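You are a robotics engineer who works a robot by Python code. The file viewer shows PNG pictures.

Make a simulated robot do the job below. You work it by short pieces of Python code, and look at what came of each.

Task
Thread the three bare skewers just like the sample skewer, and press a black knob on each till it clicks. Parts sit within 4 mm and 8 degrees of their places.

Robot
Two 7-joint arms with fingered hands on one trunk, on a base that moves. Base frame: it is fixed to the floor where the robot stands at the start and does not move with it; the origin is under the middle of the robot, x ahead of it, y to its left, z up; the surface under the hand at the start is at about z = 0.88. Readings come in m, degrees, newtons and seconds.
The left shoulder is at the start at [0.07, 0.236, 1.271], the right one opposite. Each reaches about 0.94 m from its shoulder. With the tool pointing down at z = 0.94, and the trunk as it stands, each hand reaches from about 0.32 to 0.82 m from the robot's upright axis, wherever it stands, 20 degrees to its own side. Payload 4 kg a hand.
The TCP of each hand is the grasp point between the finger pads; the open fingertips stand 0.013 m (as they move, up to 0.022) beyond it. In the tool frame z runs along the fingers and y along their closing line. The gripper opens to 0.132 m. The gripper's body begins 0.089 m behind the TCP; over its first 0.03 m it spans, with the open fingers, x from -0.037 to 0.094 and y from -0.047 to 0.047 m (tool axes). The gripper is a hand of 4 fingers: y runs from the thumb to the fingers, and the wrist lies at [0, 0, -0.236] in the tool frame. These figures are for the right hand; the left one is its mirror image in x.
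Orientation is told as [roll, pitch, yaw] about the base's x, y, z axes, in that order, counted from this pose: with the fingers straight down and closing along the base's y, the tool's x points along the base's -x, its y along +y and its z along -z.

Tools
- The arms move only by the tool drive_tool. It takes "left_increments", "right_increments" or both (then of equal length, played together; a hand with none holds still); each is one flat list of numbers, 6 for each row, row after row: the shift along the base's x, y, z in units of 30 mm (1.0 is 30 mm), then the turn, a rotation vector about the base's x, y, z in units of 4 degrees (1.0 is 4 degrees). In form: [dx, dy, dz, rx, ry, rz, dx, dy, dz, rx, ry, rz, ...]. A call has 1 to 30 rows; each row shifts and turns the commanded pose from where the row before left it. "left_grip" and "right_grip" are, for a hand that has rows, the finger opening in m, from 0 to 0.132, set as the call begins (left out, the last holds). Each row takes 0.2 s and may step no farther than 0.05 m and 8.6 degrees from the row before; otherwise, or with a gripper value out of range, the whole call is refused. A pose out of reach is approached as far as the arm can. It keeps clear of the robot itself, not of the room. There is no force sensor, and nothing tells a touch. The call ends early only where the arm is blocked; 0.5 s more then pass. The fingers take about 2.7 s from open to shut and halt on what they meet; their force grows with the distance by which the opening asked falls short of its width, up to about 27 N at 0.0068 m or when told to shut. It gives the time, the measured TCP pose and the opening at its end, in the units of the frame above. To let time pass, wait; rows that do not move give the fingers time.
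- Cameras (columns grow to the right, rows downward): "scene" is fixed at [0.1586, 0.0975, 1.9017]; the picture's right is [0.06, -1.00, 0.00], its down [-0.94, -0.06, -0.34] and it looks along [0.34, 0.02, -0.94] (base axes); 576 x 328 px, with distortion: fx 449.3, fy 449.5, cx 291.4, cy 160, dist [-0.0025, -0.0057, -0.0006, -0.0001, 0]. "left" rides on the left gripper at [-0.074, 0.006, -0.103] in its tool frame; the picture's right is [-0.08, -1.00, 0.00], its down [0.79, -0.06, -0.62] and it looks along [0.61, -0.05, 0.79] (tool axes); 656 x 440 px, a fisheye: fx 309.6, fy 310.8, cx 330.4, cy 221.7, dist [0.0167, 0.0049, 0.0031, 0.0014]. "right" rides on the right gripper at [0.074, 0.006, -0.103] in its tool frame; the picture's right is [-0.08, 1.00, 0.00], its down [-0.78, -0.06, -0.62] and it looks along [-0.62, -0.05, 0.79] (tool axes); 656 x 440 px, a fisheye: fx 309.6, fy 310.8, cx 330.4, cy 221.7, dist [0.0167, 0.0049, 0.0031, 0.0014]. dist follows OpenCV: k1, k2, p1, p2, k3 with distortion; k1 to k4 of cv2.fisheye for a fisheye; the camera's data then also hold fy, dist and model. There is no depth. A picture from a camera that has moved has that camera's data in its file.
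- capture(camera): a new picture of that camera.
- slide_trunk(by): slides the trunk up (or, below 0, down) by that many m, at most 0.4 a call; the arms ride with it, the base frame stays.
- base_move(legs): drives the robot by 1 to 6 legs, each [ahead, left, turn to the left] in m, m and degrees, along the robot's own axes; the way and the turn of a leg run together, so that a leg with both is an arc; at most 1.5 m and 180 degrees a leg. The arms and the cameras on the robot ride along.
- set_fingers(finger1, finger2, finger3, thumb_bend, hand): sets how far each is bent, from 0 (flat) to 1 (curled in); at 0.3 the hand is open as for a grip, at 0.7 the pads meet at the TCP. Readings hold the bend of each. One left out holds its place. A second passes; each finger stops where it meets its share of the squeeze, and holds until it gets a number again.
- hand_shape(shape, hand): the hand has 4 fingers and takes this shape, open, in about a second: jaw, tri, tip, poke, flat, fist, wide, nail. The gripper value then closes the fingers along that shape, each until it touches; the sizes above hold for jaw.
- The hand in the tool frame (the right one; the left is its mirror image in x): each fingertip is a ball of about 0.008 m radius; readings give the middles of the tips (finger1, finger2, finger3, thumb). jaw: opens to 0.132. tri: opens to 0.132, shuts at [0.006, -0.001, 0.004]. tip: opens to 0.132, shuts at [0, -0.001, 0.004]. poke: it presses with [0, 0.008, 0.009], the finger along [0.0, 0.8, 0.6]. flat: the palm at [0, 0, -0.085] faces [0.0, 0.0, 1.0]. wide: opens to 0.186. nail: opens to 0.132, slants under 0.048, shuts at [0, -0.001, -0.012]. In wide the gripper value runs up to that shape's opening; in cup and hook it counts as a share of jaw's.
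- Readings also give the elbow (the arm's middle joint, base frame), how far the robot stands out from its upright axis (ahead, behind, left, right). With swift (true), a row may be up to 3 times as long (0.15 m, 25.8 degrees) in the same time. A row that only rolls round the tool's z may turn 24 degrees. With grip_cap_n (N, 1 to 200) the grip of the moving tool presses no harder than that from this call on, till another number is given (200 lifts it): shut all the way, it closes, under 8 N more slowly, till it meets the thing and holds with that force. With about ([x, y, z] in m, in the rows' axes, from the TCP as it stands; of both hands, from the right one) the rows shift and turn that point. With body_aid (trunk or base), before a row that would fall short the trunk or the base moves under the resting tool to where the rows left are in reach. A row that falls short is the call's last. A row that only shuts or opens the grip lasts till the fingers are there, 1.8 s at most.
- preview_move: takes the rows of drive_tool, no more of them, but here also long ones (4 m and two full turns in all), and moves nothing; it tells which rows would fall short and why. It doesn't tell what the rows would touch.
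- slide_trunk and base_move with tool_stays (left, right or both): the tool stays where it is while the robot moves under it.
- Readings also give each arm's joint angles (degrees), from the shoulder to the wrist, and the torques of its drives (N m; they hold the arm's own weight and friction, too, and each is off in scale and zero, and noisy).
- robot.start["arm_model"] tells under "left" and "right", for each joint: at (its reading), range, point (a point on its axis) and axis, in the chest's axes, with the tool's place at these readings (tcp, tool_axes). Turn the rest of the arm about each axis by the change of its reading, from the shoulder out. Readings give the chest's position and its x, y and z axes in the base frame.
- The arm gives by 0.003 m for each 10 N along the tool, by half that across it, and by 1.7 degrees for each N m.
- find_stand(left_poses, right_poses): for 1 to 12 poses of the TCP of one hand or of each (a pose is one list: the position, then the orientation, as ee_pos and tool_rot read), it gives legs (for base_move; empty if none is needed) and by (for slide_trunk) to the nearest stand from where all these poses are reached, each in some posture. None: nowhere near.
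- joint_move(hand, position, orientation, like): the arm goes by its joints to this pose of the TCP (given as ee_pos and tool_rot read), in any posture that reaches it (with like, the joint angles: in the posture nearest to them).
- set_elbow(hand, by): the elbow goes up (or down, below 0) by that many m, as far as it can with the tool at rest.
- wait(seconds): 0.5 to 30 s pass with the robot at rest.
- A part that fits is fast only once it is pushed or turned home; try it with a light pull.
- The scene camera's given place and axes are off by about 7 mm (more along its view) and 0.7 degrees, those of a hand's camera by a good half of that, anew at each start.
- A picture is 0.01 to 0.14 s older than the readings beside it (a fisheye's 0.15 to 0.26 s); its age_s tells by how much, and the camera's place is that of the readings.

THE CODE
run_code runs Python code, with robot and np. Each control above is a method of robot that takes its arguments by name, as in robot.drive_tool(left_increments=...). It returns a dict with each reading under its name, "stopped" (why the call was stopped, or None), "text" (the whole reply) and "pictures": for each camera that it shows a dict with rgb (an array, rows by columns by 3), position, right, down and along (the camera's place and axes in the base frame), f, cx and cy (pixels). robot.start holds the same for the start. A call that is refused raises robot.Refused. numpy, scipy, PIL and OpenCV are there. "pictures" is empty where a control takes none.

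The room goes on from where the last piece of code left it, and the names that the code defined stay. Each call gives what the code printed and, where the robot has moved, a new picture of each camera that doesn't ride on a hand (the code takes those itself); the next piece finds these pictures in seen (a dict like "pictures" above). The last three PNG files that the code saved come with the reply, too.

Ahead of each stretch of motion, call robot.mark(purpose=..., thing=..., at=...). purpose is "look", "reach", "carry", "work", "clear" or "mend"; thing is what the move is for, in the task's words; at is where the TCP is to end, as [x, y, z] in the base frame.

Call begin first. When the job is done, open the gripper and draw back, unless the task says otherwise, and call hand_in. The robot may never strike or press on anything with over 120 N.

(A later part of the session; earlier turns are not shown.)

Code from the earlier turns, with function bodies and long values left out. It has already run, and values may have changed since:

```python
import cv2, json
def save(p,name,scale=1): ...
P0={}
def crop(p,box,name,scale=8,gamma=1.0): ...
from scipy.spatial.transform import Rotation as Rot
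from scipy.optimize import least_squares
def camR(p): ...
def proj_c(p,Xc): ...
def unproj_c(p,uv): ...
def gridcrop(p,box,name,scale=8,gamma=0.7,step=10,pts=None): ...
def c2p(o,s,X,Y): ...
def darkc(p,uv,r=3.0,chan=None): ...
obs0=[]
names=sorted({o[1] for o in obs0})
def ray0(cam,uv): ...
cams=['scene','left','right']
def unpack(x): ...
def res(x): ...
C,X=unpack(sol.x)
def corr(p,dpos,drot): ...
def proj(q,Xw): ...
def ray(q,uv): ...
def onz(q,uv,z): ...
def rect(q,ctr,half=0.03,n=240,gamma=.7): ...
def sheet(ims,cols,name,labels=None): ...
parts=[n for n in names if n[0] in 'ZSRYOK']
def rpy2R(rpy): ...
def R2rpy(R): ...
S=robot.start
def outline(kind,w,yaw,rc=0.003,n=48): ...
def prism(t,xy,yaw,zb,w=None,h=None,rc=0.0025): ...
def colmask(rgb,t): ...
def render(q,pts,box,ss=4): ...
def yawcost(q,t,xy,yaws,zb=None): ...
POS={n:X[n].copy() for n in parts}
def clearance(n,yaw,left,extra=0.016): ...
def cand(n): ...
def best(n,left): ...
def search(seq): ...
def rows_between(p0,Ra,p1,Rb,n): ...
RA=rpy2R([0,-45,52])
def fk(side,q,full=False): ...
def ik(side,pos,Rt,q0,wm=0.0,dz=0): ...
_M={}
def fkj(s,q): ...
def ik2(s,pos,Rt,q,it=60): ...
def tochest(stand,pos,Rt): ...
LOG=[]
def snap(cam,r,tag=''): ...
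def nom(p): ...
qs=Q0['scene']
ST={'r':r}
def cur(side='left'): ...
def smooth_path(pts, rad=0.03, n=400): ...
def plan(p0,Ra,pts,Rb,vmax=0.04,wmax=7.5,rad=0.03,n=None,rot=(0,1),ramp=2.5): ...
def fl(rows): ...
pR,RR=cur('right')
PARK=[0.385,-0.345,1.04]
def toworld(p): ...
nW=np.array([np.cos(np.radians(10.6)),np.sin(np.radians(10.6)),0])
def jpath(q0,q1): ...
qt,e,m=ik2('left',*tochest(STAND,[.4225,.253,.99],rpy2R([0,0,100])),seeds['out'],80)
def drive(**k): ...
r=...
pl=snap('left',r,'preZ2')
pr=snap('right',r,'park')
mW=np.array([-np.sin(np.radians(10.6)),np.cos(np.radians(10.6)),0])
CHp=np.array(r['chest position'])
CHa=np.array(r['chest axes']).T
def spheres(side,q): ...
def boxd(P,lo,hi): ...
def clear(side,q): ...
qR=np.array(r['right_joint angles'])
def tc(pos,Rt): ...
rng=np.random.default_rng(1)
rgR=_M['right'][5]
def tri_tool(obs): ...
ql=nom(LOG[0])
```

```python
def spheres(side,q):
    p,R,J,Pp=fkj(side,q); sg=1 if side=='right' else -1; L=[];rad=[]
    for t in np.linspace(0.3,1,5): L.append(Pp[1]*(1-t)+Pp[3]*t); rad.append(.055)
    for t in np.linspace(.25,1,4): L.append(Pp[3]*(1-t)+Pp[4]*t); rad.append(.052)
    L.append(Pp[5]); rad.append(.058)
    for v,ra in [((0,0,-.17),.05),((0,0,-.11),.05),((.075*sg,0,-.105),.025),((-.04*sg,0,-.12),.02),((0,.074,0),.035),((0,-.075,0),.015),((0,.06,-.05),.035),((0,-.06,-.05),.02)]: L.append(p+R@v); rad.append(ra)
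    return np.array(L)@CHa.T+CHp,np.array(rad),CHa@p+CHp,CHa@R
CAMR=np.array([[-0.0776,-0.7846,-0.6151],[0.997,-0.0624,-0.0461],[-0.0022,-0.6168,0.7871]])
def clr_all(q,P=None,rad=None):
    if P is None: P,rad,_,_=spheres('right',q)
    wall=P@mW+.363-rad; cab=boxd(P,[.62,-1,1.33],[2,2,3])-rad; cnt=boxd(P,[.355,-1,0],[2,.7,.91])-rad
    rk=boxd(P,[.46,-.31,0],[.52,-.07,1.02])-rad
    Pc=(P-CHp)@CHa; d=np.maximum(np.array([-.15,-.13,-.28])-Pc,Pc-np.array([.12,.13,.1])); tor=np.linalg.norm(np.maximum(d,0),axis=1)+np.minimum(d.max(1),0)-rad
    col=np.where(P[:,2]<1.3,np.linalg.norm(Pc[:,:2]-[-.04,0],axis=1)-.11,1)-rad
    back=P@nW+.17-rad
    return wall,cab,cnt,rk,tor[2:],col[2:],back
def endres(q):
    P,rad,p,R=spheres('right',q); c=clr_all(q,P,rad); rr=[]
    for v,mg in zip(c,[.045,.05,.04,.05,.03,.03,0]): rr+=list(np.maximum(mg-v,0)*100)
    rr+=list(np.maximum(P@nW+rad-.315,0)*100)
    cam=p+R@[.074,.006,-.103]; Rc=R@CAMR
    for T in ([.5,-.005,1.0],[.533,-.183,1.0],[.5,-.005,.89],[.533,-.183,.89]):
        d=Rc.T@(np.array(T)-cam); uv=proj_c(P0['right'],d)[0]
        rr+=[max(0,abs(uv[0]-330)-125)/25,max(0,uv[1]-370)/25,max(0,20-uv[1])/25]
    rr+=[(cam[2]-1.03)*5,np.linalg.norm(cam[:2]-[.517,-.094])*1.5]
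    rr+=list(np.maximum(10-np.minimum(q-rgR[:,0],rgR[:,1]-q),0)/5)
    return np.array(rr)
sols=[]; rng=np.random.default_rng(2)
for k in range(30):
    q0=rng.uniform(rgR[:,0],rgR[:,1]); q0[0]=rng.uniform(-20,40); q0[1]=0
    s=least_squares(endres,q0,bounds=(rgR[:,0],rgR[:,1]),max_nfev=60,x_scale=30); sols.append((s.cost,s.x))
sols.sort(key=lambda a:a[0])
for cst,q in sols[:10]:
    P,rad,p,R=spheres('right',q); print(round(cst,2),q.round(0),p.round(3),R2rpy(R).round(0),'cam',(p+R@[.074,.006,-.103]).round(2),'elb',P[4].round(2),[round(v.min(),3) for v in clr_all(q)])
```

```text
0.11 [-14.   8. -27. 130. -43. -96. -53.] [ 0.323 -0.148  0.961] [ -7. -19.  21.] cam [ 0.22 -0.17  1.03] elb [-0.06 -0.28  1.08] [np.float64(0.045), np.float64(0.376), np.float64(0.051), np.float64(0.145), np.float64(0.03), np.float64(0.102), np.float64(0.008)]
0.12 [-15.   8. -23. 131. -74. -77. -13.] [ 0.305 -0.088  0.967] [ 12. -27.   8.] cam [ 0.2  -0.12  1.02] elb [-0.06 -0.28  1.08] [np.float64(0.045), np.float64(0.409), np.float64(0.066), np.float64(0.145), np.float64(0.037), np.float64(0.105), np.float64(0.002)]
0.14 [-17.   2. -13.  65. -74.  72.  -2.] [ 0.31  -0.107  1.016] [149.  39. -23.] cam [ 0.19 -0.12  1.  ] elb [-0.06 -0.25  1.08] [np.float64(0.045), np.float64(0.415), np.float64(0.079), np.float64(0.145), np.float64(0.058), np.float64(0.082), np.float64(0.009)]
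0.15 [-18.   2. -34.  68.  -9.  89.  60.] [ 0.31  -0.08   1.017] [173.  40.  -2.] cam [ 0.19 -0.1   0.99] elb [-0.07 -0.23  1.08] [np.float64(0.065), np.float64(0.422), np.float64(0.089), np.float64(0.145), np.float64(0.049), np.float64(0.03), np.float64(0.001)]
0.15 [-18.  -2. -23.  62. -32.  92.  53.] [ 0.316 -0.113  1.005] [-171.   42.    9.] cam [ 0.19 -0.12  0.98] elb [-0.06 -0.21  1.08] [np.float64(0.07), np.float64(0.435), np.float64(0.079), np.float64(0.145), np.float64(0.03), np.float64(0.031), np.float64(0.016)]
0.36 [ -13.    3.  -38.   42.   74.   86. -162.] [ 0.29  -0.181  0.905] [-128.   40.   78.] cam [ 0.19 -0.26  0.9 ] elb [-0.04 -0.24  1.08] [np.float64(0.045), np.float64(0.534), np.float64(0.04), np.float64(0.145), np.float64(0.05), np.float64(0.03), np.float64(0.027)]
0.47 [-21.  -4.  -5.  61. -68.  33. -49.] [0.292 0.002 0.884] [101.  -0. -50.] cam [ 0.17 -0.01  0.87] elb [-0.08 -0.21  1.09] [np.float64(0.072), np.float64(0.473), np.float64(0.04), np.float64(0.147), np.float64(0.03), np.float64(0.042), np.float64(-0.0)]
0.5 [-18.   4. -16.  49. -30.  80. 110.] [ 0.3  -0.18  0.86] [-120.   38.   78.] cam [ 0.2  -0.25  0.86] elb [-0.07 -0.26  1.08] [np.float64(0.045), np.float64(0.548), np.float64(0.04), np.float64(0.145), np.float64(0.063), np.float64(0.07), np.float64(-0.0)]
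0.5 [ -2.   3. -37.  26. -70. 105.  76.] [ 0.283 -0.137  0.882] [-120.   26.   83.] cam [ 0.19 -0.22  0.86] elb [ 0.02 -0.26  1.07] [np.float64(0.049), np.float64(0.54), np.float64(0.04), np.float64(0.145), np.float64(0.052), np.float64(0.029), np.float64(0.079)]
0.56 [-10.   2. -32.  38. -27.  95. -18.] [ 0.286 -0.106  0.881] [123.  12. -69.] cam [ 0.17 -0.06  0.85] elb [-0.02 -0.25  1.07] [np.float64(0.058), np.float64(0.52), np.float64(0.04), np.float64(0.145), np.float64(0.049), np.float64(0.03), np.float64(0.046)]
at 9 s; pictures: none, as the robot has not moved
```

```python
qE=sols[0][1].copy(); PL,radL,_,_=spheres('left',np.array(r['left_joint angles']))
def pathpts(vias,n=8):
    Q=[qR]+list(vias)+[qE]; out=[]
    for a,b in zip(Q[:-1],Q[1:]): out+=[a+(b-a)*t for t in np.linspace(0,1,n+1)[1:]]
    return Q,out
def pres(x,nv):
    Q,pts=pathpts(x.reshape(nv,7),7); rr=[]
    for i,q in enumerate(pts):
        P,rad,p,R=spheres('right',q); c=clr_all(q,P,rad)
        for j,(v,mg) in enumerate(zip(c,[.04,.04,.05,.06,.025,.025,0])): rr.append(np.maximum(mg-v,0).max()*100)
        rr.append(max(0,.06-(np.linalg.norm(P[:,None]-PL[None],axis=2)-rad[:,None]-radL[None]).min())*100)
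    for a,b in zip(Q[:-1],Q[1:]): rr+=list((b-a)*.006)
    return np.array(rr)
best_=[]
for nv,inits in [(1,[[120,-21,-90,80,-70,20,40]]),(2,[[125,-21,-110,75,-75,40,50,30,-15,-50,110,-50,-60,-30],[125,-21,-110,75,-75,40,50,40,-20,-20,130,-50,-30,-30]])]:
    for x0 in inits:
        s=least_squares(pres,np.array(x0,float),args=(nv,),bounds=(np.tile(rgR[:,0]+1.5,nv),np.tile(rgR[:,1]-1.5,nv)),max_nfev=40,x_scale=20)
        Q,pts=pathpts(s.x.reshape(nv,7),6); print(nv,round(s.cost,2),np.array(Q).round(0)); best_.append(Q)
        for q in pts:
            P,rad,p,R=spheres('right',q); print('  ',p.round(2),P[4].round(2),np.array([v.min() for v in clr_all(q)]).round(3),(np.linalg.norm(P[:,None]-PL[None],axis=2)-rad[:,None]-radL[None]).min().round(2))
```

```text
1 17.91 [[ 129.   -6. -118.   62.  -83.   48.   61.]
 [  78.  -21.  -87.  109.  -72.  -47.   56.]
 [ -14.    8.  -27.  130.  -43.  -96.  -53.]]
   [ 0.55 -0.1   1.25] [ 0.32 -0.25  1.58] [0.003 0.042 0.292 0.182 0.095 0.439 0.167] 0.24
   [ 0.53 -0.05  1.17] [ 0.34 -0.24  1.54] [0.011 0.071 0.216 0.106 0.101 0.345 0.173] 0.2
   [0.49 0.02 1.12] [ 0.35 -0.23  1.49] [0.021 0.126 0.167 0.082 0.104 0.303 0.177] 0.16
   [0.44 0.1  1.1 ] [ 0.35 -0.21  1.44] [0.034 0.181 0.15  0.078 0.103 0.258 0.179] 0.12
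   [0.38 0.18 1.12] [ 0.35 -0.2   1.4 ] [0.05  0.229 0.171 0.137 0.088 0.217 0.18 ] 0.12
   [0.33 0.25 1.17] [ 0.34 -0.18  1.36] [0.057 0.252 0.232 0.23  0.025 0.171 0.178] 0.12
   [0.34 0.26 1.22] [ 0.32 -0.2   1.28] [0.048 0.218 0.276 0.26  0.031 0.2   0.171] 0.09
   [0.38 0.23 1.24] [ 0.28 -0.22  1.2 ] [0.036 0.182 0.263 0.237 0.055 0.157 0.157] 0.07
   [0.43 0.16 1.21] [ 0.21 -0.24  1.14] [0.032 0.181 0.243 0.179 0.042 0.138 0.137] 0.06
   [0.44 0.07 1.14] [ 0.13 -0.25  1.09] [0.034 0.222 0.202 0.092 0.034 0.118 0.112] 0.13
   [ 0.41 -0.04  1.05] [ 0.04 -0.27  1.07] [0.039 0.288 0.105 0.043 0.029 0.105 0.084] 0.28
   [ 0.32 -0.15  0.96] [-0.06 -0.28  1.08] [0.045 0.376 0.051 0.145 0.03  0.102 0.008] 0.4
2 2.91 [[ 129.   -6. -118.   62.  -83.   48.   61.]
 [ 167.  -21.  -97.   92.  -40.   43.   23.]
 [  55.  -17.  -62.  120.  -75.  -59.    4.]
 [ -14.    8.  -27.  130.  -43.  -96.  -53.]]
   [ 0.55 -0.07  1.37] [ 0.27 -0.24  1.65] [0.024 0.045 0.426 0.316 0.076 0.942 0.153] 0.22
   [ 0.53 -0.    1.4 ] [ 0.24 -0.22  1.68] [0.051 0.066 0.45  0.342 0.063 0.942 0.146] 0.17
   [0.5  0.06 1.42] [ 0.21 -0.19  1.7 ] [0.061 0.067 0.459 0.361 0.053 0.942 0.139] 0.13
   [0.45 0.11 1.42] [ 0.18 -0.17  1.71] [0.069 0.083 0.455 0.374 0.046 0.942 0.131] 0.1
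   [0.4  0.16 1.41] [ 0.15 -0.15  1.72] [0.078 0.116 0.438 0.38  0.043 0.942 0.123] 0.09
   [0.35 0.19 1.38] [ 0.12 -0.12  1.72] [0.087 0.16  0.414 0.38  0.043 0.942 0.114] 0.07
   [0.34 0.22 1.33] [ 0.2  -0.15  1.69] [0.074 0.163 0.363 0.358 0.036 0.942 0.139] 0.06
   [0.32 0.25 1.3 ] [ 0.28 -0.17  1.63] [0.063 0.178 0.336 0.365 0.047 0.225 0.159] 0.06
   [0.3  0.27 1.29] [ 0.33 -0.19  1.54] [0.056 0.191 0.334 0.352 0.047 0.231 0.173] 0.06
   [0.3  0.28 1.3 ] [ 0.35 -0.2   1.44] [0.047 0.193 0.345 0.347 0.038 0.243 0.18 ] 0.06
   [0.31 0.27 1.32] [ 0.34 -0.2   1.34] [0.046 0.181 0.358 0.305 0.031 0.259 0.177] 0.07
   [0.35 0.24 1.32] [ 0.3  -0.2   1.25] [0.054 0.161 0.296 0.246 0.033 0.192 0.166] 0.06
   [0.39 0.2  1.31] [ 0.27 -0.22  1.19] [0.046 0.128 0.256 0.238 0.056 0.148 0.154] 0.08
   [0.44 0.14 1.27] [ 0.22 -0.23  1.14] [0.041 0.121 0.242 0.23  0.039 0.135 0.139] 0.06
   [0.46 0.08 1.2 ] [ 0.16 -0.24  1.11] [0.039 0.167 0.255 0.164 0.029 0.12  0.12 ] 0.1
   [0.45 0.   1.12] [ 0.09 -0.26  1.08] [0.04  0.241 0.172 0.082 0.031 0.108 0.099] 0.2
   [ 0.4  -0.07  1.03] [ 0.02 -0.27  1.07] [0.042 0.306 0.084 0.054 0.023 0.102 0.077] 0.32
   [ 0.32 -0.15  0.96] [-0.06 -0.28  1.08] [0.045 0.376 0.051 0.145 0.03  0.102 0.008] 0.4
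2 3.14 [[ 129.   -6. -118.   62.  -83.   48.   61.]
 [ 158.  -21.  -76.   75.  -81.   30.   62.]
 [  51.  -17.  -51.  126.  -70.  -70.   57.]
 [ -14.    8.  -27.  130.  -43.  -96.  -53.]]
   [ 0.55 -0.07  1.38] [ 0.27 -0.24  1.65] [0.022 0.04  0.434 0.325 0.077 0.942 0.154] 0.23
   [ 0.53 -0.01  1.42] [ 0.25 -0.22  1.67] [0.048 0.061 0.472 0.364 0.065 0.942 0.149] 0.18
   [0.49 0.04 1.45] [ 0.23 -0.2   1.68] [0.059 0.091 0.504 0.404 0.054 0.942 0.144] 0.13
   [0.46 0.1  1.48] [ 0.2  -0.17  1.7 ] [0.067 0.129 0.527 0.442 0.046 0.942 0.138] 0.08
   [0.41 0.15 1.5 ] [ 0.18 -0.15  1.71] [0.074 0.156 0.541 0.477 0.04  0.942 0.131] 0.06
   [0.36 0.19 1.51] [ 0.15 -0.13  1.71] [0.082 0.19  0.546 0.505 0.037 0.942 0.125] 0.06
   [0.38 0.21 1.45] [ 0.23 -0.16  1.67] [0.07  0.156 0.494 0.447 0.04  0.942 0.147] 0.07
   [0.38 0.24 1.41] [ 0.3  -0.18  1.6 ] [0.06  0.145 0.465 0.411 0.063 0.942 0.165] 0.07
   [0.37 0.26 1.4 ] [ 0.34 -0.2   1.51] [0.053 0.148 0.458 0.4   0.071 0.942 0.176] 0.06
   [0.36 0.27 1.4 ] [ 0.35 -0.21  1.42] [0.041 0.155 0.451 0.371 0.059 0.942 0.18 ] 0.06
   [0.37 0.24 1.42] [ 0.34 -0.21  1.32] [0.042 0.156 0.361 0.289 0.054 0.942 0.175] 0.07
   [0.4  0.19 1.42] [ 0.3  -0.2   1.23] [0.053 0.157 0.283 0.241 0.051 0.155 0.163] 0.07
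   [0.45 0.14 1.37] [ 0.26 -0.22  1.18] [0.045 0.127 0.25  0.24  0.051 0.145 0.151] 0.08
   [0.48 0.08 1.3 ] [ 0.21 -0.23  1.14] [0.04  0.11  0.243 0.22  0.036 0.132 0.135] 0.08
   [0.48 0.02 1.21] [ 0.15 -0.25  1.1 ] [0.039 0.133 0.256 0.146 0.029 0.118 0.117] 0.12
   [ 0.45 -0.04  1.12] [ 0.08 -0.26  1.08] [0.04  0.225 0.18  0.073 0.032 0.107 0.097] 0.21
   [ 0.4  -0.09  1.03] [ 0.01 -0.27  1.07] [0.043 0.306 0.091 0.049 0.025 0.102 0.076] 0.32
   [ 0.32 -0.15  0.96] [-0.06 -0.28  1.08] [0.045 0.376 0.051 0.145 0.03  0.102 0.008] 0.4
at 9 s; pictures: none, as the robot has not moved
```

```python
LS=[];LR=[]
for pos in ([.533,-.183,1.05],[.533,-.183,.93],[.517,-.094,1.05],[.5,0,1.05],[.46,.1,1.05]):
    q,e,m=ik2('left',*tc(pos,rpy2R([0,0,100])),[104,10,-121,80,-62,10,16],60)
    for dj in (0,15,-15):
        q2,e,m=ik2('left',*tc(pos,rpy2R([0,0,100])),q+np.array([dj,0,-dj,0,0,0,0]),5)
        a,b,_,_=spheres('left',q2); LS.append(a);LR.append(b)
LS=np.concatenate(LS);LR=np.concatenate(LR)
def lclr(P,rad): return (np.linalg.norm(P[:,None]-LS[None],axis=2)-rad[:,None]-LR[None]).min(1)
def endres2(q):
    P,rad,p,R=spheres('right',q); c=clr_all(q,P,rad); rr=[]
    for v,mg in zip(c,[.05,.08,.04,.05,.04,.03,0]): rr+=list(np.maximum(mg-v,0)*100)
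    rr+=list(np.maximum(.11-lclr(P,rad),0)*100)
    rr+=list((q-qR)*.012); rr+=[max(0,P[4,2]-1.70)*30]
    rr+=list(np.maximum(6-np.minimum(q-rgR[:,0],rgR[:,1]-q),0)/3)
    rr+=list((R[:2,2])*2)
    return np.array(rr)
s=least_squares(endres2,np.array([150,-8,-135,100,-60,40,60.]),bounds=(rgR[:,0],rgR[:,1]),max_nfev=100,x_scale=20); qE=s.x; print(s.cost,qE)
for t in np.r_[0,.03,.06,np.linspace(.125,1,8)]:
    q=qR+(qE-qR)*t; P,rad,p,R=spheres('right',q); print(round(t,2),p.round(3),R2rpy(R).round(0),P[4].round(3),np.array([v.min() for v in clr_all(q)]).round(3),lclr(P,rad).min().round(3))
```

```text
2.3069807036794914 [ 164.2119   -4.9394 -141.0969  111.3483  -78.249    97.7282   66.9844]
0.0 [ 0.559 -0.129  1.336] [ -0.  -0. -13.] [ 0.291 -0.261  1.624] [-0.002  0.03   0.39   0.282  0.09   0.942  0.159] -0.033
0.03 [ 0.55  -0.129  1.338] [ -1.   0. -13.] [ 0.288 -0.261  1.629] [-0.001  0.039  0.391  0.283  0.089  0.942  0.158] -0.036
0.06 [ 0.542 -0.13   1.339] [ -1.   1. -12.] [ 0.284 -0.26   1.634] [-0.     0.046  0.392  0.283  0.088  0.942  0.157] -0.039
0.12 [ 0.523 -0.132  1.343] [ -3.   3. -12.] [ 0.276 -0.259  1.644] [0.002 0.056 0.394 0.284 0.085 0.942 0.154] -0.04
0.25 [ 0.485 -0.139  1.35 ] [ -6.   7. -12.] [ 0.259 -0.257  1.663] [0.008 0.074 0.397 0.287 0.082 0.942 0.149] -0.056
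0.38 [ 0.446 -0.149  1.357] [ -9.  12. -13.] [ 0.241 -0.254  1.68 ] [0.014 0.094 0.401 0.291 0.079 0.942 0.144] -0.052
0.5 [ 0.405 -0.161  1.365] [-12.  16. -16.] [ 0.222 -0.251  1.697] [0.02  0.115 0.405 0.301 0.078 0.942 0.139] -0.031
0.62 [ 0.364 -0.174  1.374] [-15.  20. -20.] [ 0.201 -0.248  1.711] [0.027 0.137 0.41  0.316 0.077 0.942 0.133] 0.001
0.75 [ 0.322 -0.185  1.384] [-19.  24. -25.] [ 0.179 -0.245  1.724] [0.034 0.16  0.418 0.336 0.078 0.942 0.127] 0.036
0.88 [ 0.28  -0.195  1.395] [-23.  28. -31.] [ 0.157 -0.242  1.736] [0.042 0.185 0.432 0.361 0.079 0.942 0.12 ] 0.073
1.0 [ 0.238 -0.201  1.407] [-27.  31. -39.] [ 0.133 -0.238  1.746] [0.049 0.212 0.448 0.388 0.082 0.942 0.113] 0.108
at 9 s; pictures: none, as the robot has not moved
```

```python
def endres3(q):
    P,rad,p,R=spheres('right',q); c=clr_all(q,P,rad); rr=[]
    for v,mg in zip(c,[.05,.08,.04,.05,.04,.03,0]): rr+=list(np.maximum(mg-v,0)*100)
    rr+=list(np.maximum(.09-lclr(P,rad),0)*100)
    rr+=list((q-qR)*.012); rr+=[max(0,P[4,2]-1.70)*30]
    rr+=list(np.maximum(6-np.minimum(q-rgR[:,0],rgR[:,1]-q),0)/3)
    rr+=list((R[:2,2])*3)
    rr+=[max(0,.008-clr_all(qR+(q-qR)*.125)[0].min())*600]
    return np.array(rr)
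s=least_squares(endres3,qE,bounds=(rgR[:,0],rgR[:,1]),max_nfev=100,x_scale=20); qE=s.x; print(s.cost,qE)
for t in np.r_[0,.03,.06,np.linspace(.125,1,8)]:
    q=qR+(qE-qR)*t; P,rad,p,R=spheres('right',q); print(round(t,2),p.round(3),R2rpy(R).round(0),P[4].round(3),np.array([v.min() for v in clr_all(q)]).round(3),lclr(P,rad).min().round(3))
```

```text
3.020858176794984 [ 165.6032  -11.7018 -141.3213  105.8289  -78.5146   97.2402   48.5213]
0.0 [ 0.559 -0.129  1.336] [ -0.  -0. -13.] [ 0.291 -0.261  1.624] [-0.002  0.03   0.39   0.282  0.09   0.942  0.159] -0.033
0.03 [ 0.551 -0.128  1.338] [ -1.   0. -12.] [ 0.288 -0.26   1.629] [-0.     0.039  0.392  0.283  0.088  0.942  0.158] -0.035
0.06 [ 0.543 -0.127  1.34 ] [ -2.   1. -11.] [ 0.284 -0.258  1.634] [0.002 0.046 0.393 0.284 0.087 0.942 0.157] -0.037
0.12 [ 0.525 -0.127  1.345] [-3.  3. -9.] [ 0.276 -0.254  1.644] [0.008 0.055 0.396 0.286 0.083 0.942 0.154] -0.045
0.25 [ 0.49  -0.131  1.352] [-6.  7. -7.] [ 0.259 -0.246  1.663] [0.018 0.072 0.4   0.29  0.077 0.942 0.15 ] -0.06
0.38 [ 0.453 -0.138  1.36 ] [-8. 11. -6.] [ 0.241 -0.239  1.68 ] [0.029 0.09  0.405 0.295 0.073 0.942 0.145] -0.064
0.5 [ 0.417 -0.148  1.368] [-11.  15.  -6.] [ 0.221 -0.231  1.696] [0.041 0.109 0.41  0.305 0.069 0.942 0.14 ] -0.042
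0.62 [ 0.379 -0.159  1.377] [-13.  20.  -8.] [ 0.201 -0.222  1.71 ] [0.051 0.129 0.417 0.321 0.066 0.942 0.134] -0.01
0.75 [ 0.341 -0.169  1.387] [-15.  24. -10.] [ 0.179 -0.214  1.722] [0.048 0.149 0.426 0.341 0.064 0.942 0.128] 0.023
0.88 [ 0.304 -0.178  1.398] [-17.  28. -14.] [ 0.157 -0.205  1.732] [0.047 0.171 0.439 0.364 0.064 0.942 0.122] 0.057
1.0 [ 0.267 -0.185  1.409] [-19.  32. -19.] [ 0.134 -0.197  1.741] [0.049 0.194 0.455 0.389 0.065 0.942 0.116] 0.088
at 9 s; pictures: none, as the robot has not moved
```

```python
P,rad,p,R=spheres('right',qE)
robot.mark(purpose='mend',thing='right arm, off the side wall and out of the way of the skewers',at=[float(v) for v in p])
try:
    r=robot.joint_move(hand='right',position=[float(v) for v in p],orientation=[float(v) for v in R2rpy(R)],like=[float(v) for v in qE]); ST['r']=r; print(r['text'])
except robot.Refused as e: print('refused',e)
```

```text
time: 11.4
left_ee_pos: [0.5044, 0.3316, 1.2662]
left_tool_rot: [-0.1, 0.0, -14.0]
left_grip_width: 0.132
left_shape: tip
left_bend: [0.01, 0.3, 0.01, 0.3]
left_fingertips: [[-0.0227, 0.1008, -0.0111], [0.0001, 0.0739, 0.0046], [0.0238, 0.101, -0.0109], [-0.0004, -0.0761, 0.0045]]
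left_joint angles: [-4.4, 128.3, 4.1, 116.0, -69.7, 33.1, -144.9]
left_joint torques: [8.93, 17.43, 9.45, -3.56, 0.26, 0.13, 0.0]
left_elbow: [0.2369, 0.4511, 1.6344]
right_ee_pos: [0.2667, -0.1836, 1.4094]
right_tool_rot: [-18.7, 31.9, -18.7]
right_grip_width: 0.1318
right_shape: jaw
right_bend: [0.3, 0.3, 0.3, 0.3]
right_fingertips: [[0.0225, 0.0739, 0.0052], [0.0, 0.0737, 0.0049], [-0.0231, 0.074, 0.005], [-0.0001, -0.0746, 0.0042]]
right_joint angles: [166.3, -8.5, -139.3, 107.8, -72.2, 96.0, 57.4]
right_joint torques: [11.97, 11.66, -1.06, -5.25, -0.41, 0.4, 0.0]
right_elbow: [0.1276, -0.2135, 1.7421]
trunk travel left (down, up): [-0.9, 0.04]
robot x, y, heading: [-0.0031, -0.014, -14.2]
stands out: [0.506, 0.288, 0.593, 0.298]
chest position: [0.0013, -0.0121, 1.4202]
chest axes: [[0.97, -0.2432, -0.0022], [0.2432, 0.97, -0.0019], [0.0026, 0.0013, 1.0]]
at 11 s; pictures: scene
```

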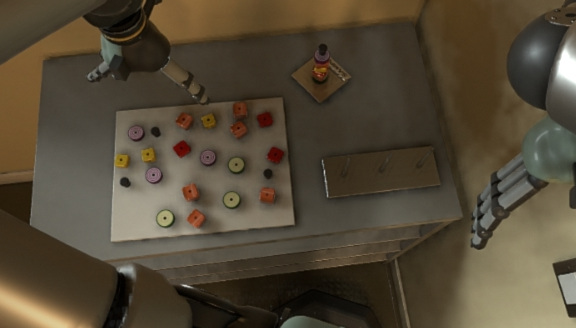

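```python
robot.mark(purpose='reach',thing='zucchini slice',at=[0.4225,0.2531,0.894])
r=robot.joint_move(hand='left',position=[.4225,.253,0.99],orientation=[0,0,100],like=[float(v) for v in qt]); ST['r']=r; print(r['text'])
pl=snap('left',r,'preZ2'); pr=snap('right',r,'park')
save(pl,'a.png',2); save(pr,'b.png',2)
tour2=[([.4225,.253,.893],100),([.46,.1,1.045],100),([.533,-.183,1.045],100),([.533,-.183,.93],100),([.533,-.183,1.045],100),([.46,.1,1.045],100),([.3726,.327,.95],61),([.3726,.327,.893],61),([.576,.505,.893],100),([.651,.257,.893],100)]
rows=[];p,R_=cur()
for k,(pp,y) in enumerate(tour2):
    rows+=rows_between(p,R_,pp,rpy2R([0,0,y]),2); p,R_=np.array(pp),rpy2R([0,0,y])
print(robot.preview_move(left_increments=rows)['text'])
```

```text
time: 16.1
left_ee_pos: [0.4225, 0.2526, 0.9905]
left_tool_rot: [-0.1, 0.2, 99.9]
left_grip_width: 0.132
left_shape: tip
left_bend: [0.01, 0.3, 0.01, 0.3]
left_fingertips: [[-0.0227, 0.1008, -0.0111], [0.0001, 0.0739, 0.0046], [0.0238, 0.101, -0.0109], [-0.0004, -0.0761, 0.0045]]
left_joint angles: [85.0, 76.8, -109.3, 127.4, -70.9, -15.6, -17.9]
left_joint torques: [10.09, 0.97, 9.69, 2.75, 0.09, 0.07, 0.05]
left_elbow: [0.308, 0.4917, 1.4001]
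right_ee_pos: [0.2661, -0.1841, 1.4112]
right_tool_rot: [-18.7, 31.9, -18.7]
right_grip_width: 0.1318
right_shape: jaw
right_bend: [0.3, 0.3, 0.3, 0.3]
right_fingertips: [[0.0225, 0.0739, 0.0052], [0.0, 0.0737, 0.0049], [-0.0231, 0.074, 0.005], [-0.0001, -0.0746, 0.0042]]
right_joint angles: [166.8, -8.7, -139.8, 107.9, -71.4, 96.3, 57.5]
right_joint torques: [12.78, 11.82, -1.48, -5.32, -0.41, 0.56, -0.07]
right_elbow: [0.1239, -0.2137, 1.7441]
trunk travel left (down, up): [-0.9, 0.04]
robot x, y, heading: [-0.0031, -0.014, -14.2]
stands out: [0.49, 0.288, 0.643, 0.299]
chest position: [0.0019, -0.011, 1.4189]
chest axes: [[0.97, -0.2431, -0.0024], [0.2431, 0.97, -0.0018], [0.0027, 0.0012, 1.0]]
every row is in reach
left fingertips at the last pose, as now bent (base frame): [[0.548, 0.262, 0.904], [0.578, 0.244, 0.888], [0.556, 0.217, 0.904], [0.726, 0.271, 0.888]]
at 16 s; pictures: scene, a.png, b.png
```

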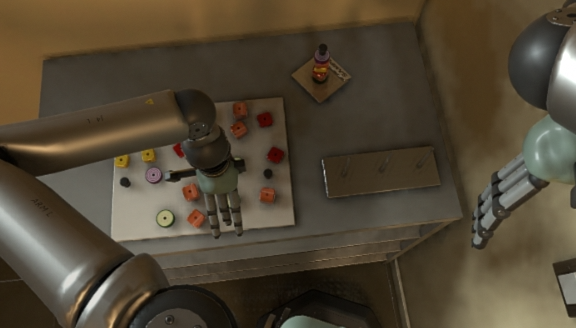

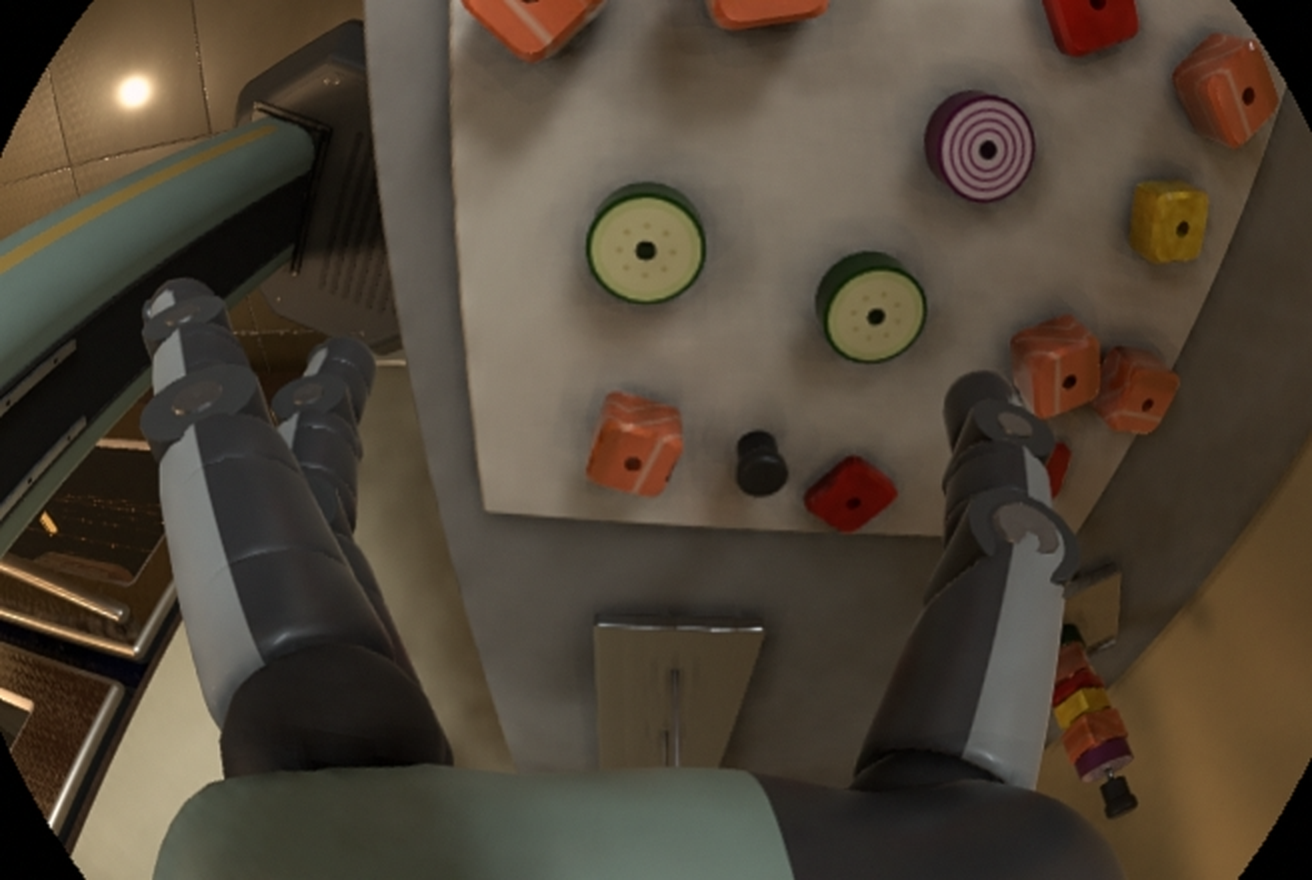

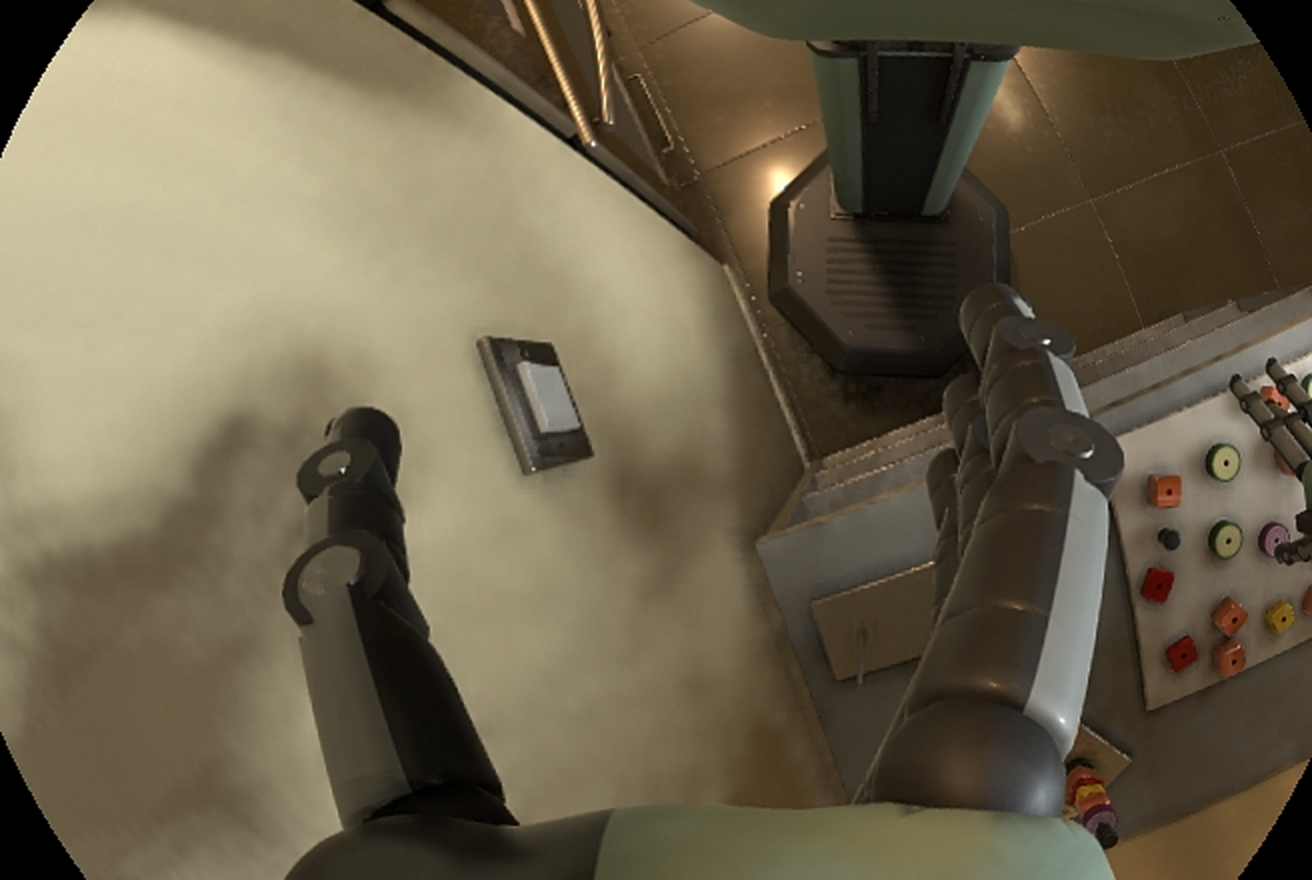

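```python
for p in LOG:
    if p['cam']=='left':
        Rt=rpy2R(p['rpy']); print(p['id'],Rt.T@(p['position']-p['ee']),Rot.from_matrix(Rt.T@camR(p)).as_rotvec(degrees=True))
gridcrop(pl,(515,290,600,420),'a.png',9,0.6,10)
gridcrop(pl,(280,180,470,390),'b.png',5,0.6,10)
gridcrop(LOG[0],(490,0,656,100),'c.png',9,0.6,10)
```

```text
0 [-0.074   0.006  -0.1022] [-29.0142  31.2821 -90.4834]
3 [-0.0738  0.0057 -0.1023] [-29.1524  31.3201 -90.5654]
5 [-0.0733  0.0065 -0.1026] [-28.9131  31.1157 -90.5531]
at 16 s; pictures: a.png, b.png, c.png
```

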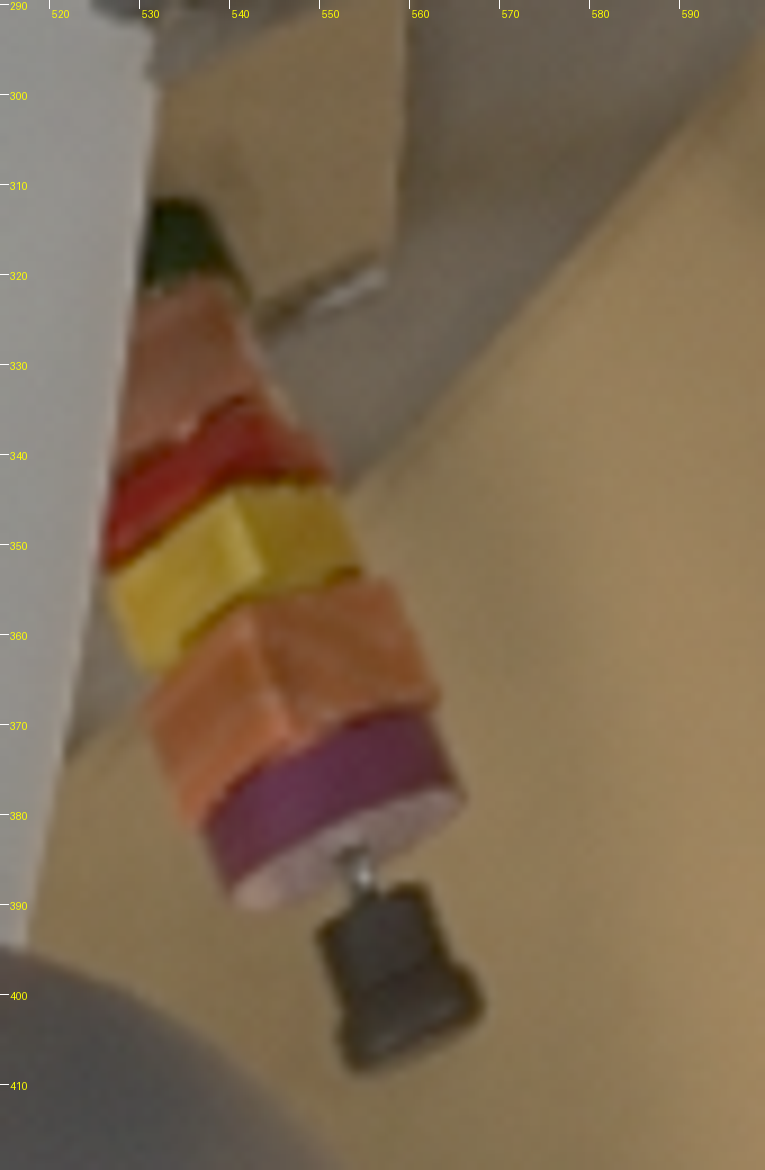

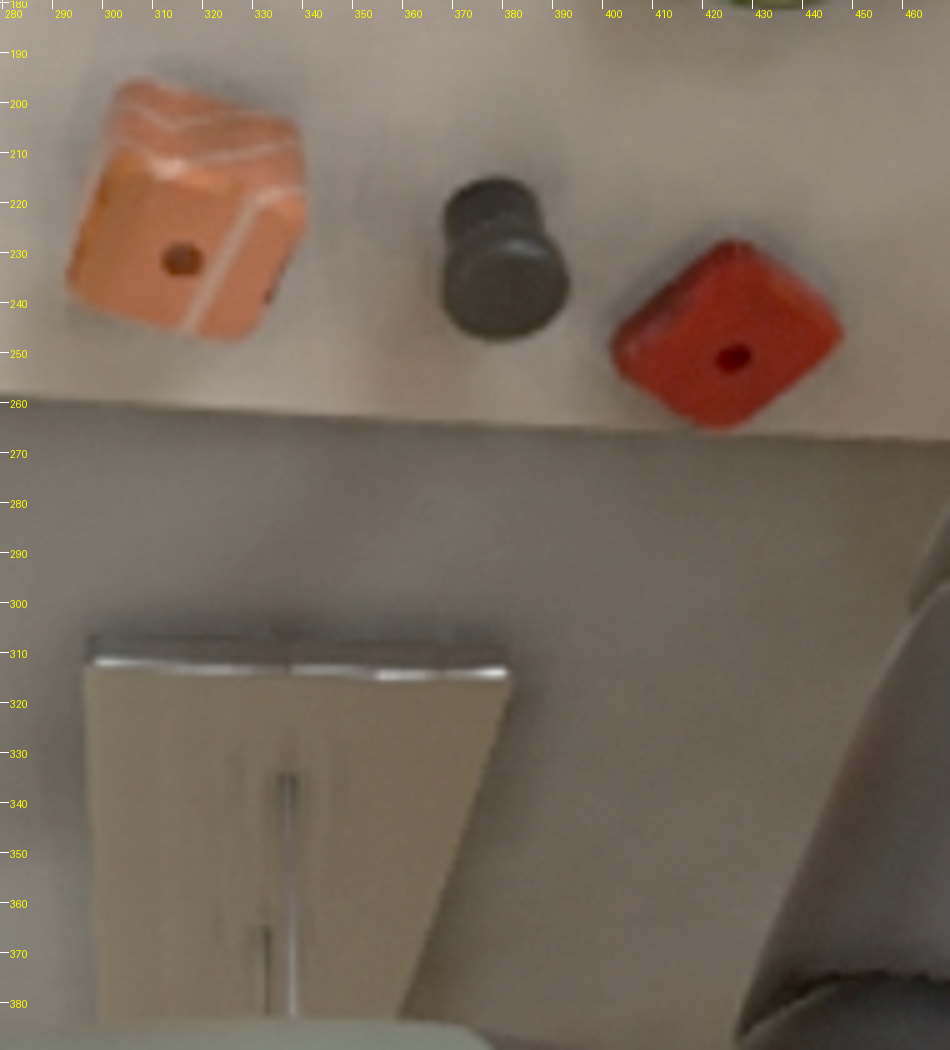

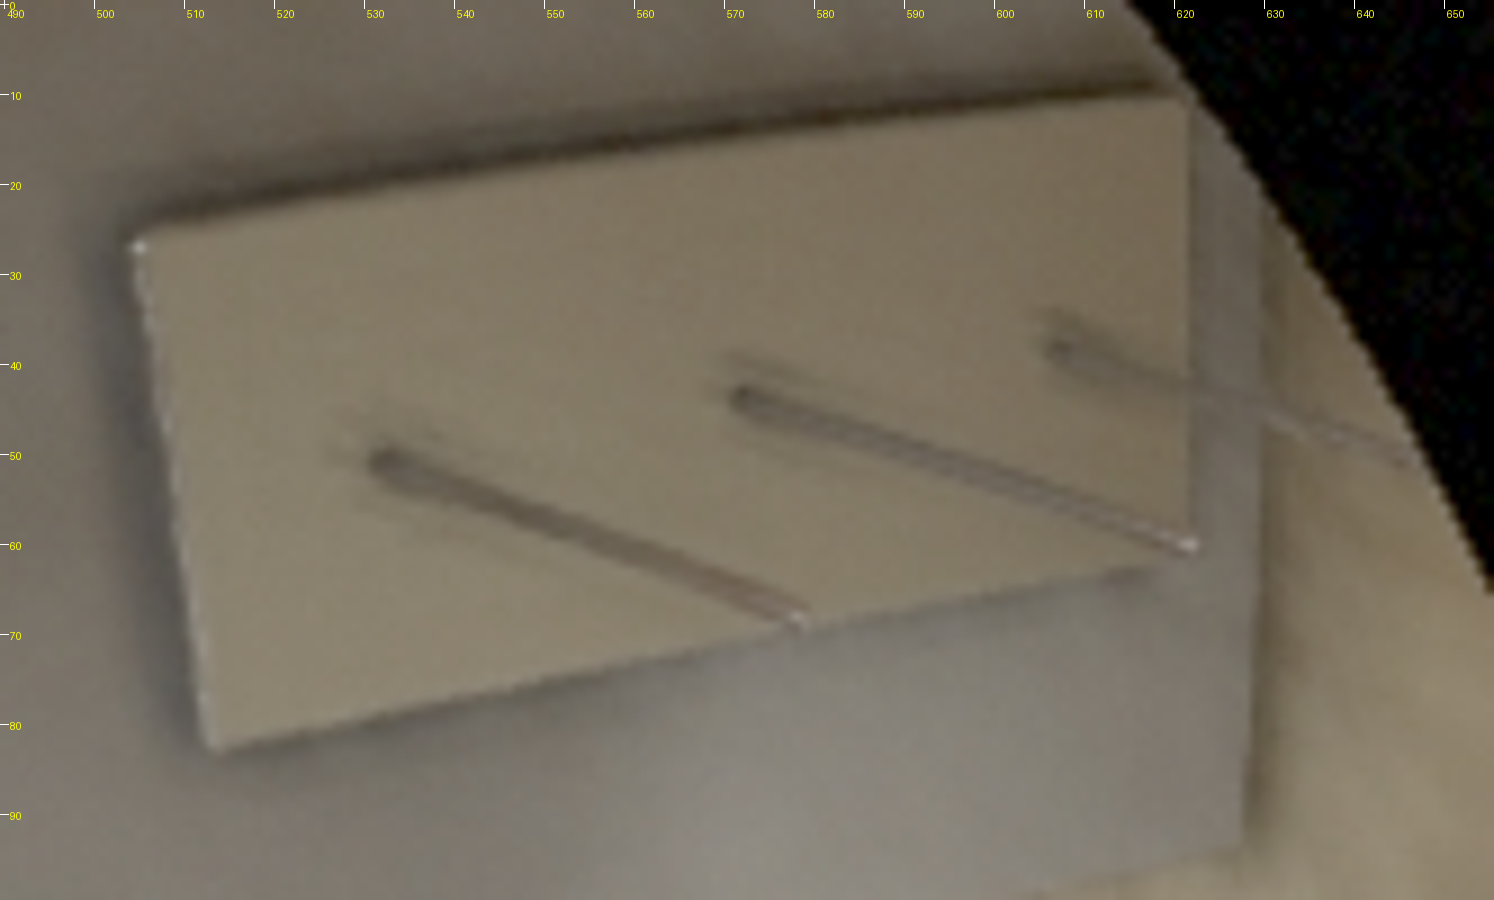

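```python
for c in cams:
    p=P0[c]; p['cam']=c; p['tag']='start'
    if c!='scene': p['ee']=np.array(S[c+'_ee_pos']); p['rpy']=np.array(S[c+'_tool_rot'])
    p['id']=len(LOG); LOG.append(p)
MNT={}
for c in ['left','right']:
    L=[p for p in LOG if p['cam']==c]
    MNT[c]=(np.mean([rpy2R(p['rpy']).T@(p['position']-p['ee']) for p in L],0),Rot.from_matrix([rpy2R(p['rpy']).T@camR(p) for p in L]).mean().as_matrix()); print(MNT[c][0])
def toolpose(p):
    # mean of the two noisy readings
    t,Rm=MNT[p['cam']]; Ra=rpy2R(p['rpy']); Rb=camR(p)@Rm.T
    R=Rot.from_matrix([Ra,Rb]).mean().as_matrix(); return (p['ee']+p['position']-R@t)/2,R
CAL={c:np.zeros(6) for c in cams}
CAL['scene']=np.r_[C['scene'][0],C['scene'][1]]
def view(p,d=None,cal=None):
    cal=(CAL if cal is None else cal)[p['cam']]; q=dict(p)
    if p['cam']=='scene':
        q['c']=p['position']+cal[:3]; q['R']=camR(p)@cv2.Rodrigues(cal[3:].copy())[0]; return q
    if 'tp' not in p: p['tp']=toolpose(p)
    t,R=p['tp']
    if d is not None: t=t+d[:3]; R=cv2.Rodrigues(d[3:].copy())[0]@R
    q['t']=t; q['Rt']=R; q['c']=t+R@(MNT[p['cam']][0]+cal[:3]); q['R']=R@MNT[p['cam']][1]@cv2.Rodrigues(cal[3:].copy())[0]; return q
CAL['left'][3:]=C['left'][1]; CAL['right'][3:]=C['right'][1]
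def findhole(q,Xw,search=3.0):
    uv=proj(q,Xw)[0]; dist=np.linalg.norm(Xw-q['c']); rp=0.0035/dist*q['f']; H,W=q['rgb'].shape[:2]
    if not(rp+4<uv[0]<W-rp-4 and rp+3<uv[1]<H-rp-4): return None
    g=cv2.GaussianBlur(q['rgb'][...,0].astype(np.float32),(0,0),max(rp*.5,.6)); s=int(search+rp*.5); u0,v0=int(round(uv[0])),int(round(uv[1]))
    a0,b0=max(v0-s,0),max(u0-s,0); sub=g[a0:v0+s+1,b0:u0+s+1]; j=np.unravel_index(sub.argmin(),sub.shape); u1=np.array([b0+j[1],a0+j[0]],float)
    try: u2=darkc(q,u1,rp*1.15+.8)
    except Exception: return None
    ring=np.array([q['rgb'][int(np.clip(u2[1]+(rp*1.5+1.5)*np.sin(t),0,H-1)+.5-1e-9),int(np.clip(u2[0]+(rp*1.5+1.5)*np.cos(t),0,W-1)+.5-1e-9),0] for t in np.linspace(0,6.28,16)]).astype(float)
    if not np.all(np.isfinite(u2)) or ring.min()<sub.min()*1.15 or np.median(ring)<70 or np.median(ring)<1.25*sub.min(): return None
    return u2
OBS=[]
def addholes(p,avail,search=3.0):
    q=view(p); got=[]
    for n in avail:
        if n[0]=='K': continue
        u=findhole(q,POS[n],search)
        if u is not None: OBS.append((p['id'],n,u,0.25)); got.append((n,(u-proj(q,POS[n])[0]).round(1).tolist()))
    return got
ID0={c:P0[c]['id'] for c in cams}
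for cam,n,uv,s in obs0:
    if n[0]!='B' and not(n[0] in 'ZSRYO' and s>.3): OBS.append((ID0[cam],n,uv,max(s,.25)))
for i in (0,1,2,5): print(i,LOG[i]['cam'],addholes(LOG[i],parts))
for n,v in {'T1':(799,617),'T2':(1189,544),'rFL':(139,246),'rNL':(211,749)}.items(): OBS.append((0,n,c2p((490,0),9,*v),.6))
for n,v in {'K2':(507,293),'rNL':(86,664),'rFL':(511,677)}.items(): OBS.append((5,n,c2p((280,180),5,*v),.8))
for n,v in {'bNR':(485,511)}.items(): OBS.append((5,n,c2p((0,0),2,*v),.7))
for n,v in {'bFL':(337,44),'bNL':(504,372),'bNR':(947,243)}.items(): OBS.append((0,n,c2p((0,0),2,*v),.7))
POS.update({n:X[n].copy() for n in names if n not in POS})
DP={}
def bundle(obs,verbose=True):
    nm=sorted({o[1] for o in obs}); ids=sorted({o[0] for o in obs if LOG[o[0]]['cam']!='scene'}); allid=sorted({o[0] for o in obs})
    ix={n:i for i,n in enumerate(nm)}; by={i:[o for o in obs if o[0]==i] for i in allid}
    arr={i:(np.array([ix[o[1]] for o in L]),np.array([o[2] for o in L]),np.array([o[3] for o in L])[:,None]) for i,L in by.items()}
    grp=[[ix[n] for n in nm if n[0]==g] for g in 'OSYRZKbrT']; grp=[g for g in grp if len(g)>1]
    def un(x): return {c:x[6*i:6*i+6] for i,c in enumerate(cams)},{k:x[18+6*i:24+6*i] for i,k in enumerate(ids)},x[18+6*len(ids):].reshape(-1,3)
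    def f(x):
        cal,dp,Xa=un(x); rr=[]
        for i in allid:
            j,uv,s=arr[i]; rr.append(((proj(view(LOG[i],dp.get(i),cal),Xa[j])-uv)/s).ravel())
        for c in cams:
            k=1 if c=='scene' else .55; rr+=[cal[c][:3]/(.005*k),cal[c][3:]/np.radians(.5*k)]
        for i in ids:
            k=2.5 if LOG[i]['tag']=='start' else 1; rr+=[dp[i][:3]/(.0003*k),dp[i][3:]/np.radians(.07*k)]
        for g in grp: rr.append((Xa[g,2]-Xa[g,2].mean())/.0002)
        return np.concatenate(rr)
    x0=np.concatenate([CAL[c] for c in cams]+[DP.get(i,np.zeros(6)) for i in ids]+[POS[n] for n in nm])
    s=least_squares(f,x0,x_scale=1e-3,loss='soft_l1',max_nfev=25)
    cal,dp,Xa=un(s.x); CAL.update({c:v.copy() for c,v in cal.items()}); DP.update({k:v.copy() for k,v in dp.items()})
    for n in nm: POS[n]=Xa[ix[n]].copy()
    cov=np.linalg.inv(s.jac.T@s.jac); sd=np.sqrt(np.diag(cov))
    if verbose:
        print('cost',s.cost,'dof',len(s.fun)-len(s.x))
        for i,c in enumerate(cams): print(c,(CAL[c][:3]*1000).round(2),np.degrees(CAL[c][3:]).round(2),'sd',(sd[6*i:6*i+3]*1000).round(2),np.degrees(sd[6*i+3:6*i+6]).round(2))
        for i in allid:
            j,uv,_=arr[i]; e=np.linalg.norm(proj(view(LOG[i],dp.get(i)),Xa[j])-uv,axis=1); print(i,LOG[i]['cam'],len(e),e.mean().round(2),[(nm[a],round(b,1)) for a,b in zip(j,e) if b>.9],(dp[i][:3]*1000).round(1) if i in dp else '',np.degrees(dp[i][3:]).round(2) if i in dp else '')
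        sp=sd[18+6*len(ids):].reshape(-1,3)
        for n in nm: print(n,POS[n],(sp[ix[n]]*1000).round(1))
bundle(OBS)
```

```text
[-0.0738  0.0061 -0.1021]
[ 0.074   0.0062 -0.1034]
0 left [('O1', [1.3, 0.2]), ('O2', [1.3, 0.5]), ('O3', [1.4, 0.2]), ('R2', [1.4, 0.2]), ('R3', [0.9, 0.7]), ('S4', [1.3, 0.4]), ('S5', [1.1, 0.1]), ('S6', [1.0, 0.3]), ('Y2', [1.6, 0.2]), ('Y3', [1.3, 0.0]), ('Z1', [1.2, 0.5]), ('Z2', [1.0, 0.2]), ('Z3', [1.0, 0.0])]
code4:12: RuntimeWarning: invalid value encountered in divide
  uv=np.array([(w*us).sum(),(w*vs).sum()])/w.sum()
1 right [('R1', [0.1, 0.4]), ('R3', [-0.1, 0.3]), ('S1', [-0.2, 0.3]), ('S2', [-0.3, 0.3]), ('S3', [-0.3, 0.2]), ('Y1', [-0.2, 0.4])]
2 scene [('O1', [0.0, 0.0]), ('O2', [0.0, 0.0]), ('O3', [0.1, 0.0]), ('R2', [-0.0, -0.1]), ('R3', [-0.0, 0.1]), ('S1', [-0.0, -0.0]), ('S3', [0.1, -0.1]), ('S4', [-0.0, 0.0]), ('S5', [0.0, -0.0]), ('Y1', [-0.0, -0.1]), ('Y2', [-0.0, 0.1]), ('Y3', [0.1, -0.1]), ('Z1', [0.0, 0.0]), ('Z2', [-0.0, 0.1]), ('Z3', [0.0, 0.0])]
5 left [('O2', [-5.7, -2.5]), ('R3', [-5.0, 1.1]), ('S1', [-1.8, -2.8]), ('S2', [-2.3, 0.6]), ('S3', [-3.5, 0.2]), ('S6', [-8.3, 1.1]), ('Y1', [-2.0, -1.8]), ('Z1', [-6.6, -0.4]), ('Z2', [-9.8, -0.3])]
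cost 21.714434924179873 dof 176
scene [ 1.97 -2.34 -7.48] [-0.05 -0.05 -0.17] sd [3.35 3.35 3.72] [0.19 0.19 0.2 ]
left [ 3.42 -2.26  2.57] [ 0.04 -0.15  0.24] sd [0.76 0.79 2.77] [0.12 0.15 0.19]
right [ 6.09 -0.34  1.62] [ 0.01  0.05 -0.47] sd [1.75 1.3  2.69] [0.16 0.16 0.18]
0 left 20 0.22 [] [-0.   0.1  0.2] [-0.    0.01  0.01]
1 right 6 0.12 [] [ 0.  0. -0.] [-0.01 -0.01  0.01]
2 scene 15 0.07 []  
5 left 13 0.22 [] [-0.  -0.  -0.6] [ 0.02  0.02 -0.03]
7 scene 29 0.17 []  
8 left 14 0.26 [('rFL', np.float64(1.3))] [ 0.1 -0.4  0.6] [-0.16  0.01 -0.01]
9 right 23 0.15 [] [-0.4 -0.1  0. ] [0.03 0.04 0.06]
K1 [0.5751 0.4524 0.902 ] [1.2 1.6 3.2]
K2 [0.4862 0.1717 0.902 ] [0.8 0.8 3.2]
K3 [0.4444 0.5014 0.902 ] [1.1 1.1 3.2]
O1 [0.5709 0.5007 0.894 ] [1.  1.  3.1]
O2 [0.5188 0.3181 0.894 ] [0.6 0.5 3.1]
O3 [0.4665 0.4394 0.894 ] [0.7 0.7 3.1]
R1 [0.628 0.192 0.892] [0.9 0.8 3.1]
R2 [0.5384 0.3842 0.892 ] [0.7 0.6 3.1]
R3 [0.5369 0.1584 0.892 ] [0.7 0.6 3.1]
S1 [0.6079 0.3862 0.906 ] [0.8 0.8 3.1]
S2 [0.6452 0.2547 0.906 ] [0.8 0.8 3.1]
S3 [0.5932 0.2516 0.906 ] [0.7 0.6 3.1]
S4 [0.4292 0.3455 0.906 ] [0.6 0.5 3.1]
S5 [0.3693 0.3241 0.9059] [0.7 0.7 3.1]
S6 [0.4328 0.1689 0.906 ] [0.7 0.6 3.1]
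T1 [ 0.4963 -0.0048  1.008 ] [1.3 1.2 3.2]
T2 [ 0.5128 -0.0934  1.008 ] [1.6 1.7 3.2]
T3 [ 0.5287 -0.182   1.008 ] [2.  2.2 3.2]
Y1 [0.6131 0.3279 0.8998] [0.8 0.7 3.1]
Y2 [0.5152 0.4593 0.8999] [0.8 0.8 3.1]
Y3 [0.4969 0.5198 0.8998] [1.  1.  3.1]
Z1 [0.5037 0.2483 0.8962] [0.5 0.5 3.1]
Z2 [0.4188 0.2504 0.8961] [0.6 0.5 3.1]
Z3 [0.366  0.3955 0.8961] [0.8 0.7 3.1]
bFL [0.63   0.5647 0.8803] [1.5 1.7 3.3]
bFR [0.6968 0.154  0.8803] [1.5 1.3 3.3]
bNL [0.308  0.5131 0.8803] [1.4 1.3 3.3]
bNR [0.373  0.1011 0.8803] [1.1 1.4 3.3]
rFL [0.5361 0.046  0.8837] [1.2 1.2 3.3]
rFR [ 0.5859 -0.2165  0.8837] [2.2 2.3 3.3]
rNL [0.4406 0.0282 0.8837] [1.3 1.5 3.3]
rNR [ 0.4895 -0.2341  0.8837] [2.2 2.3 3.3]
at 16 s; pictures: none, as the robot has not moved
```

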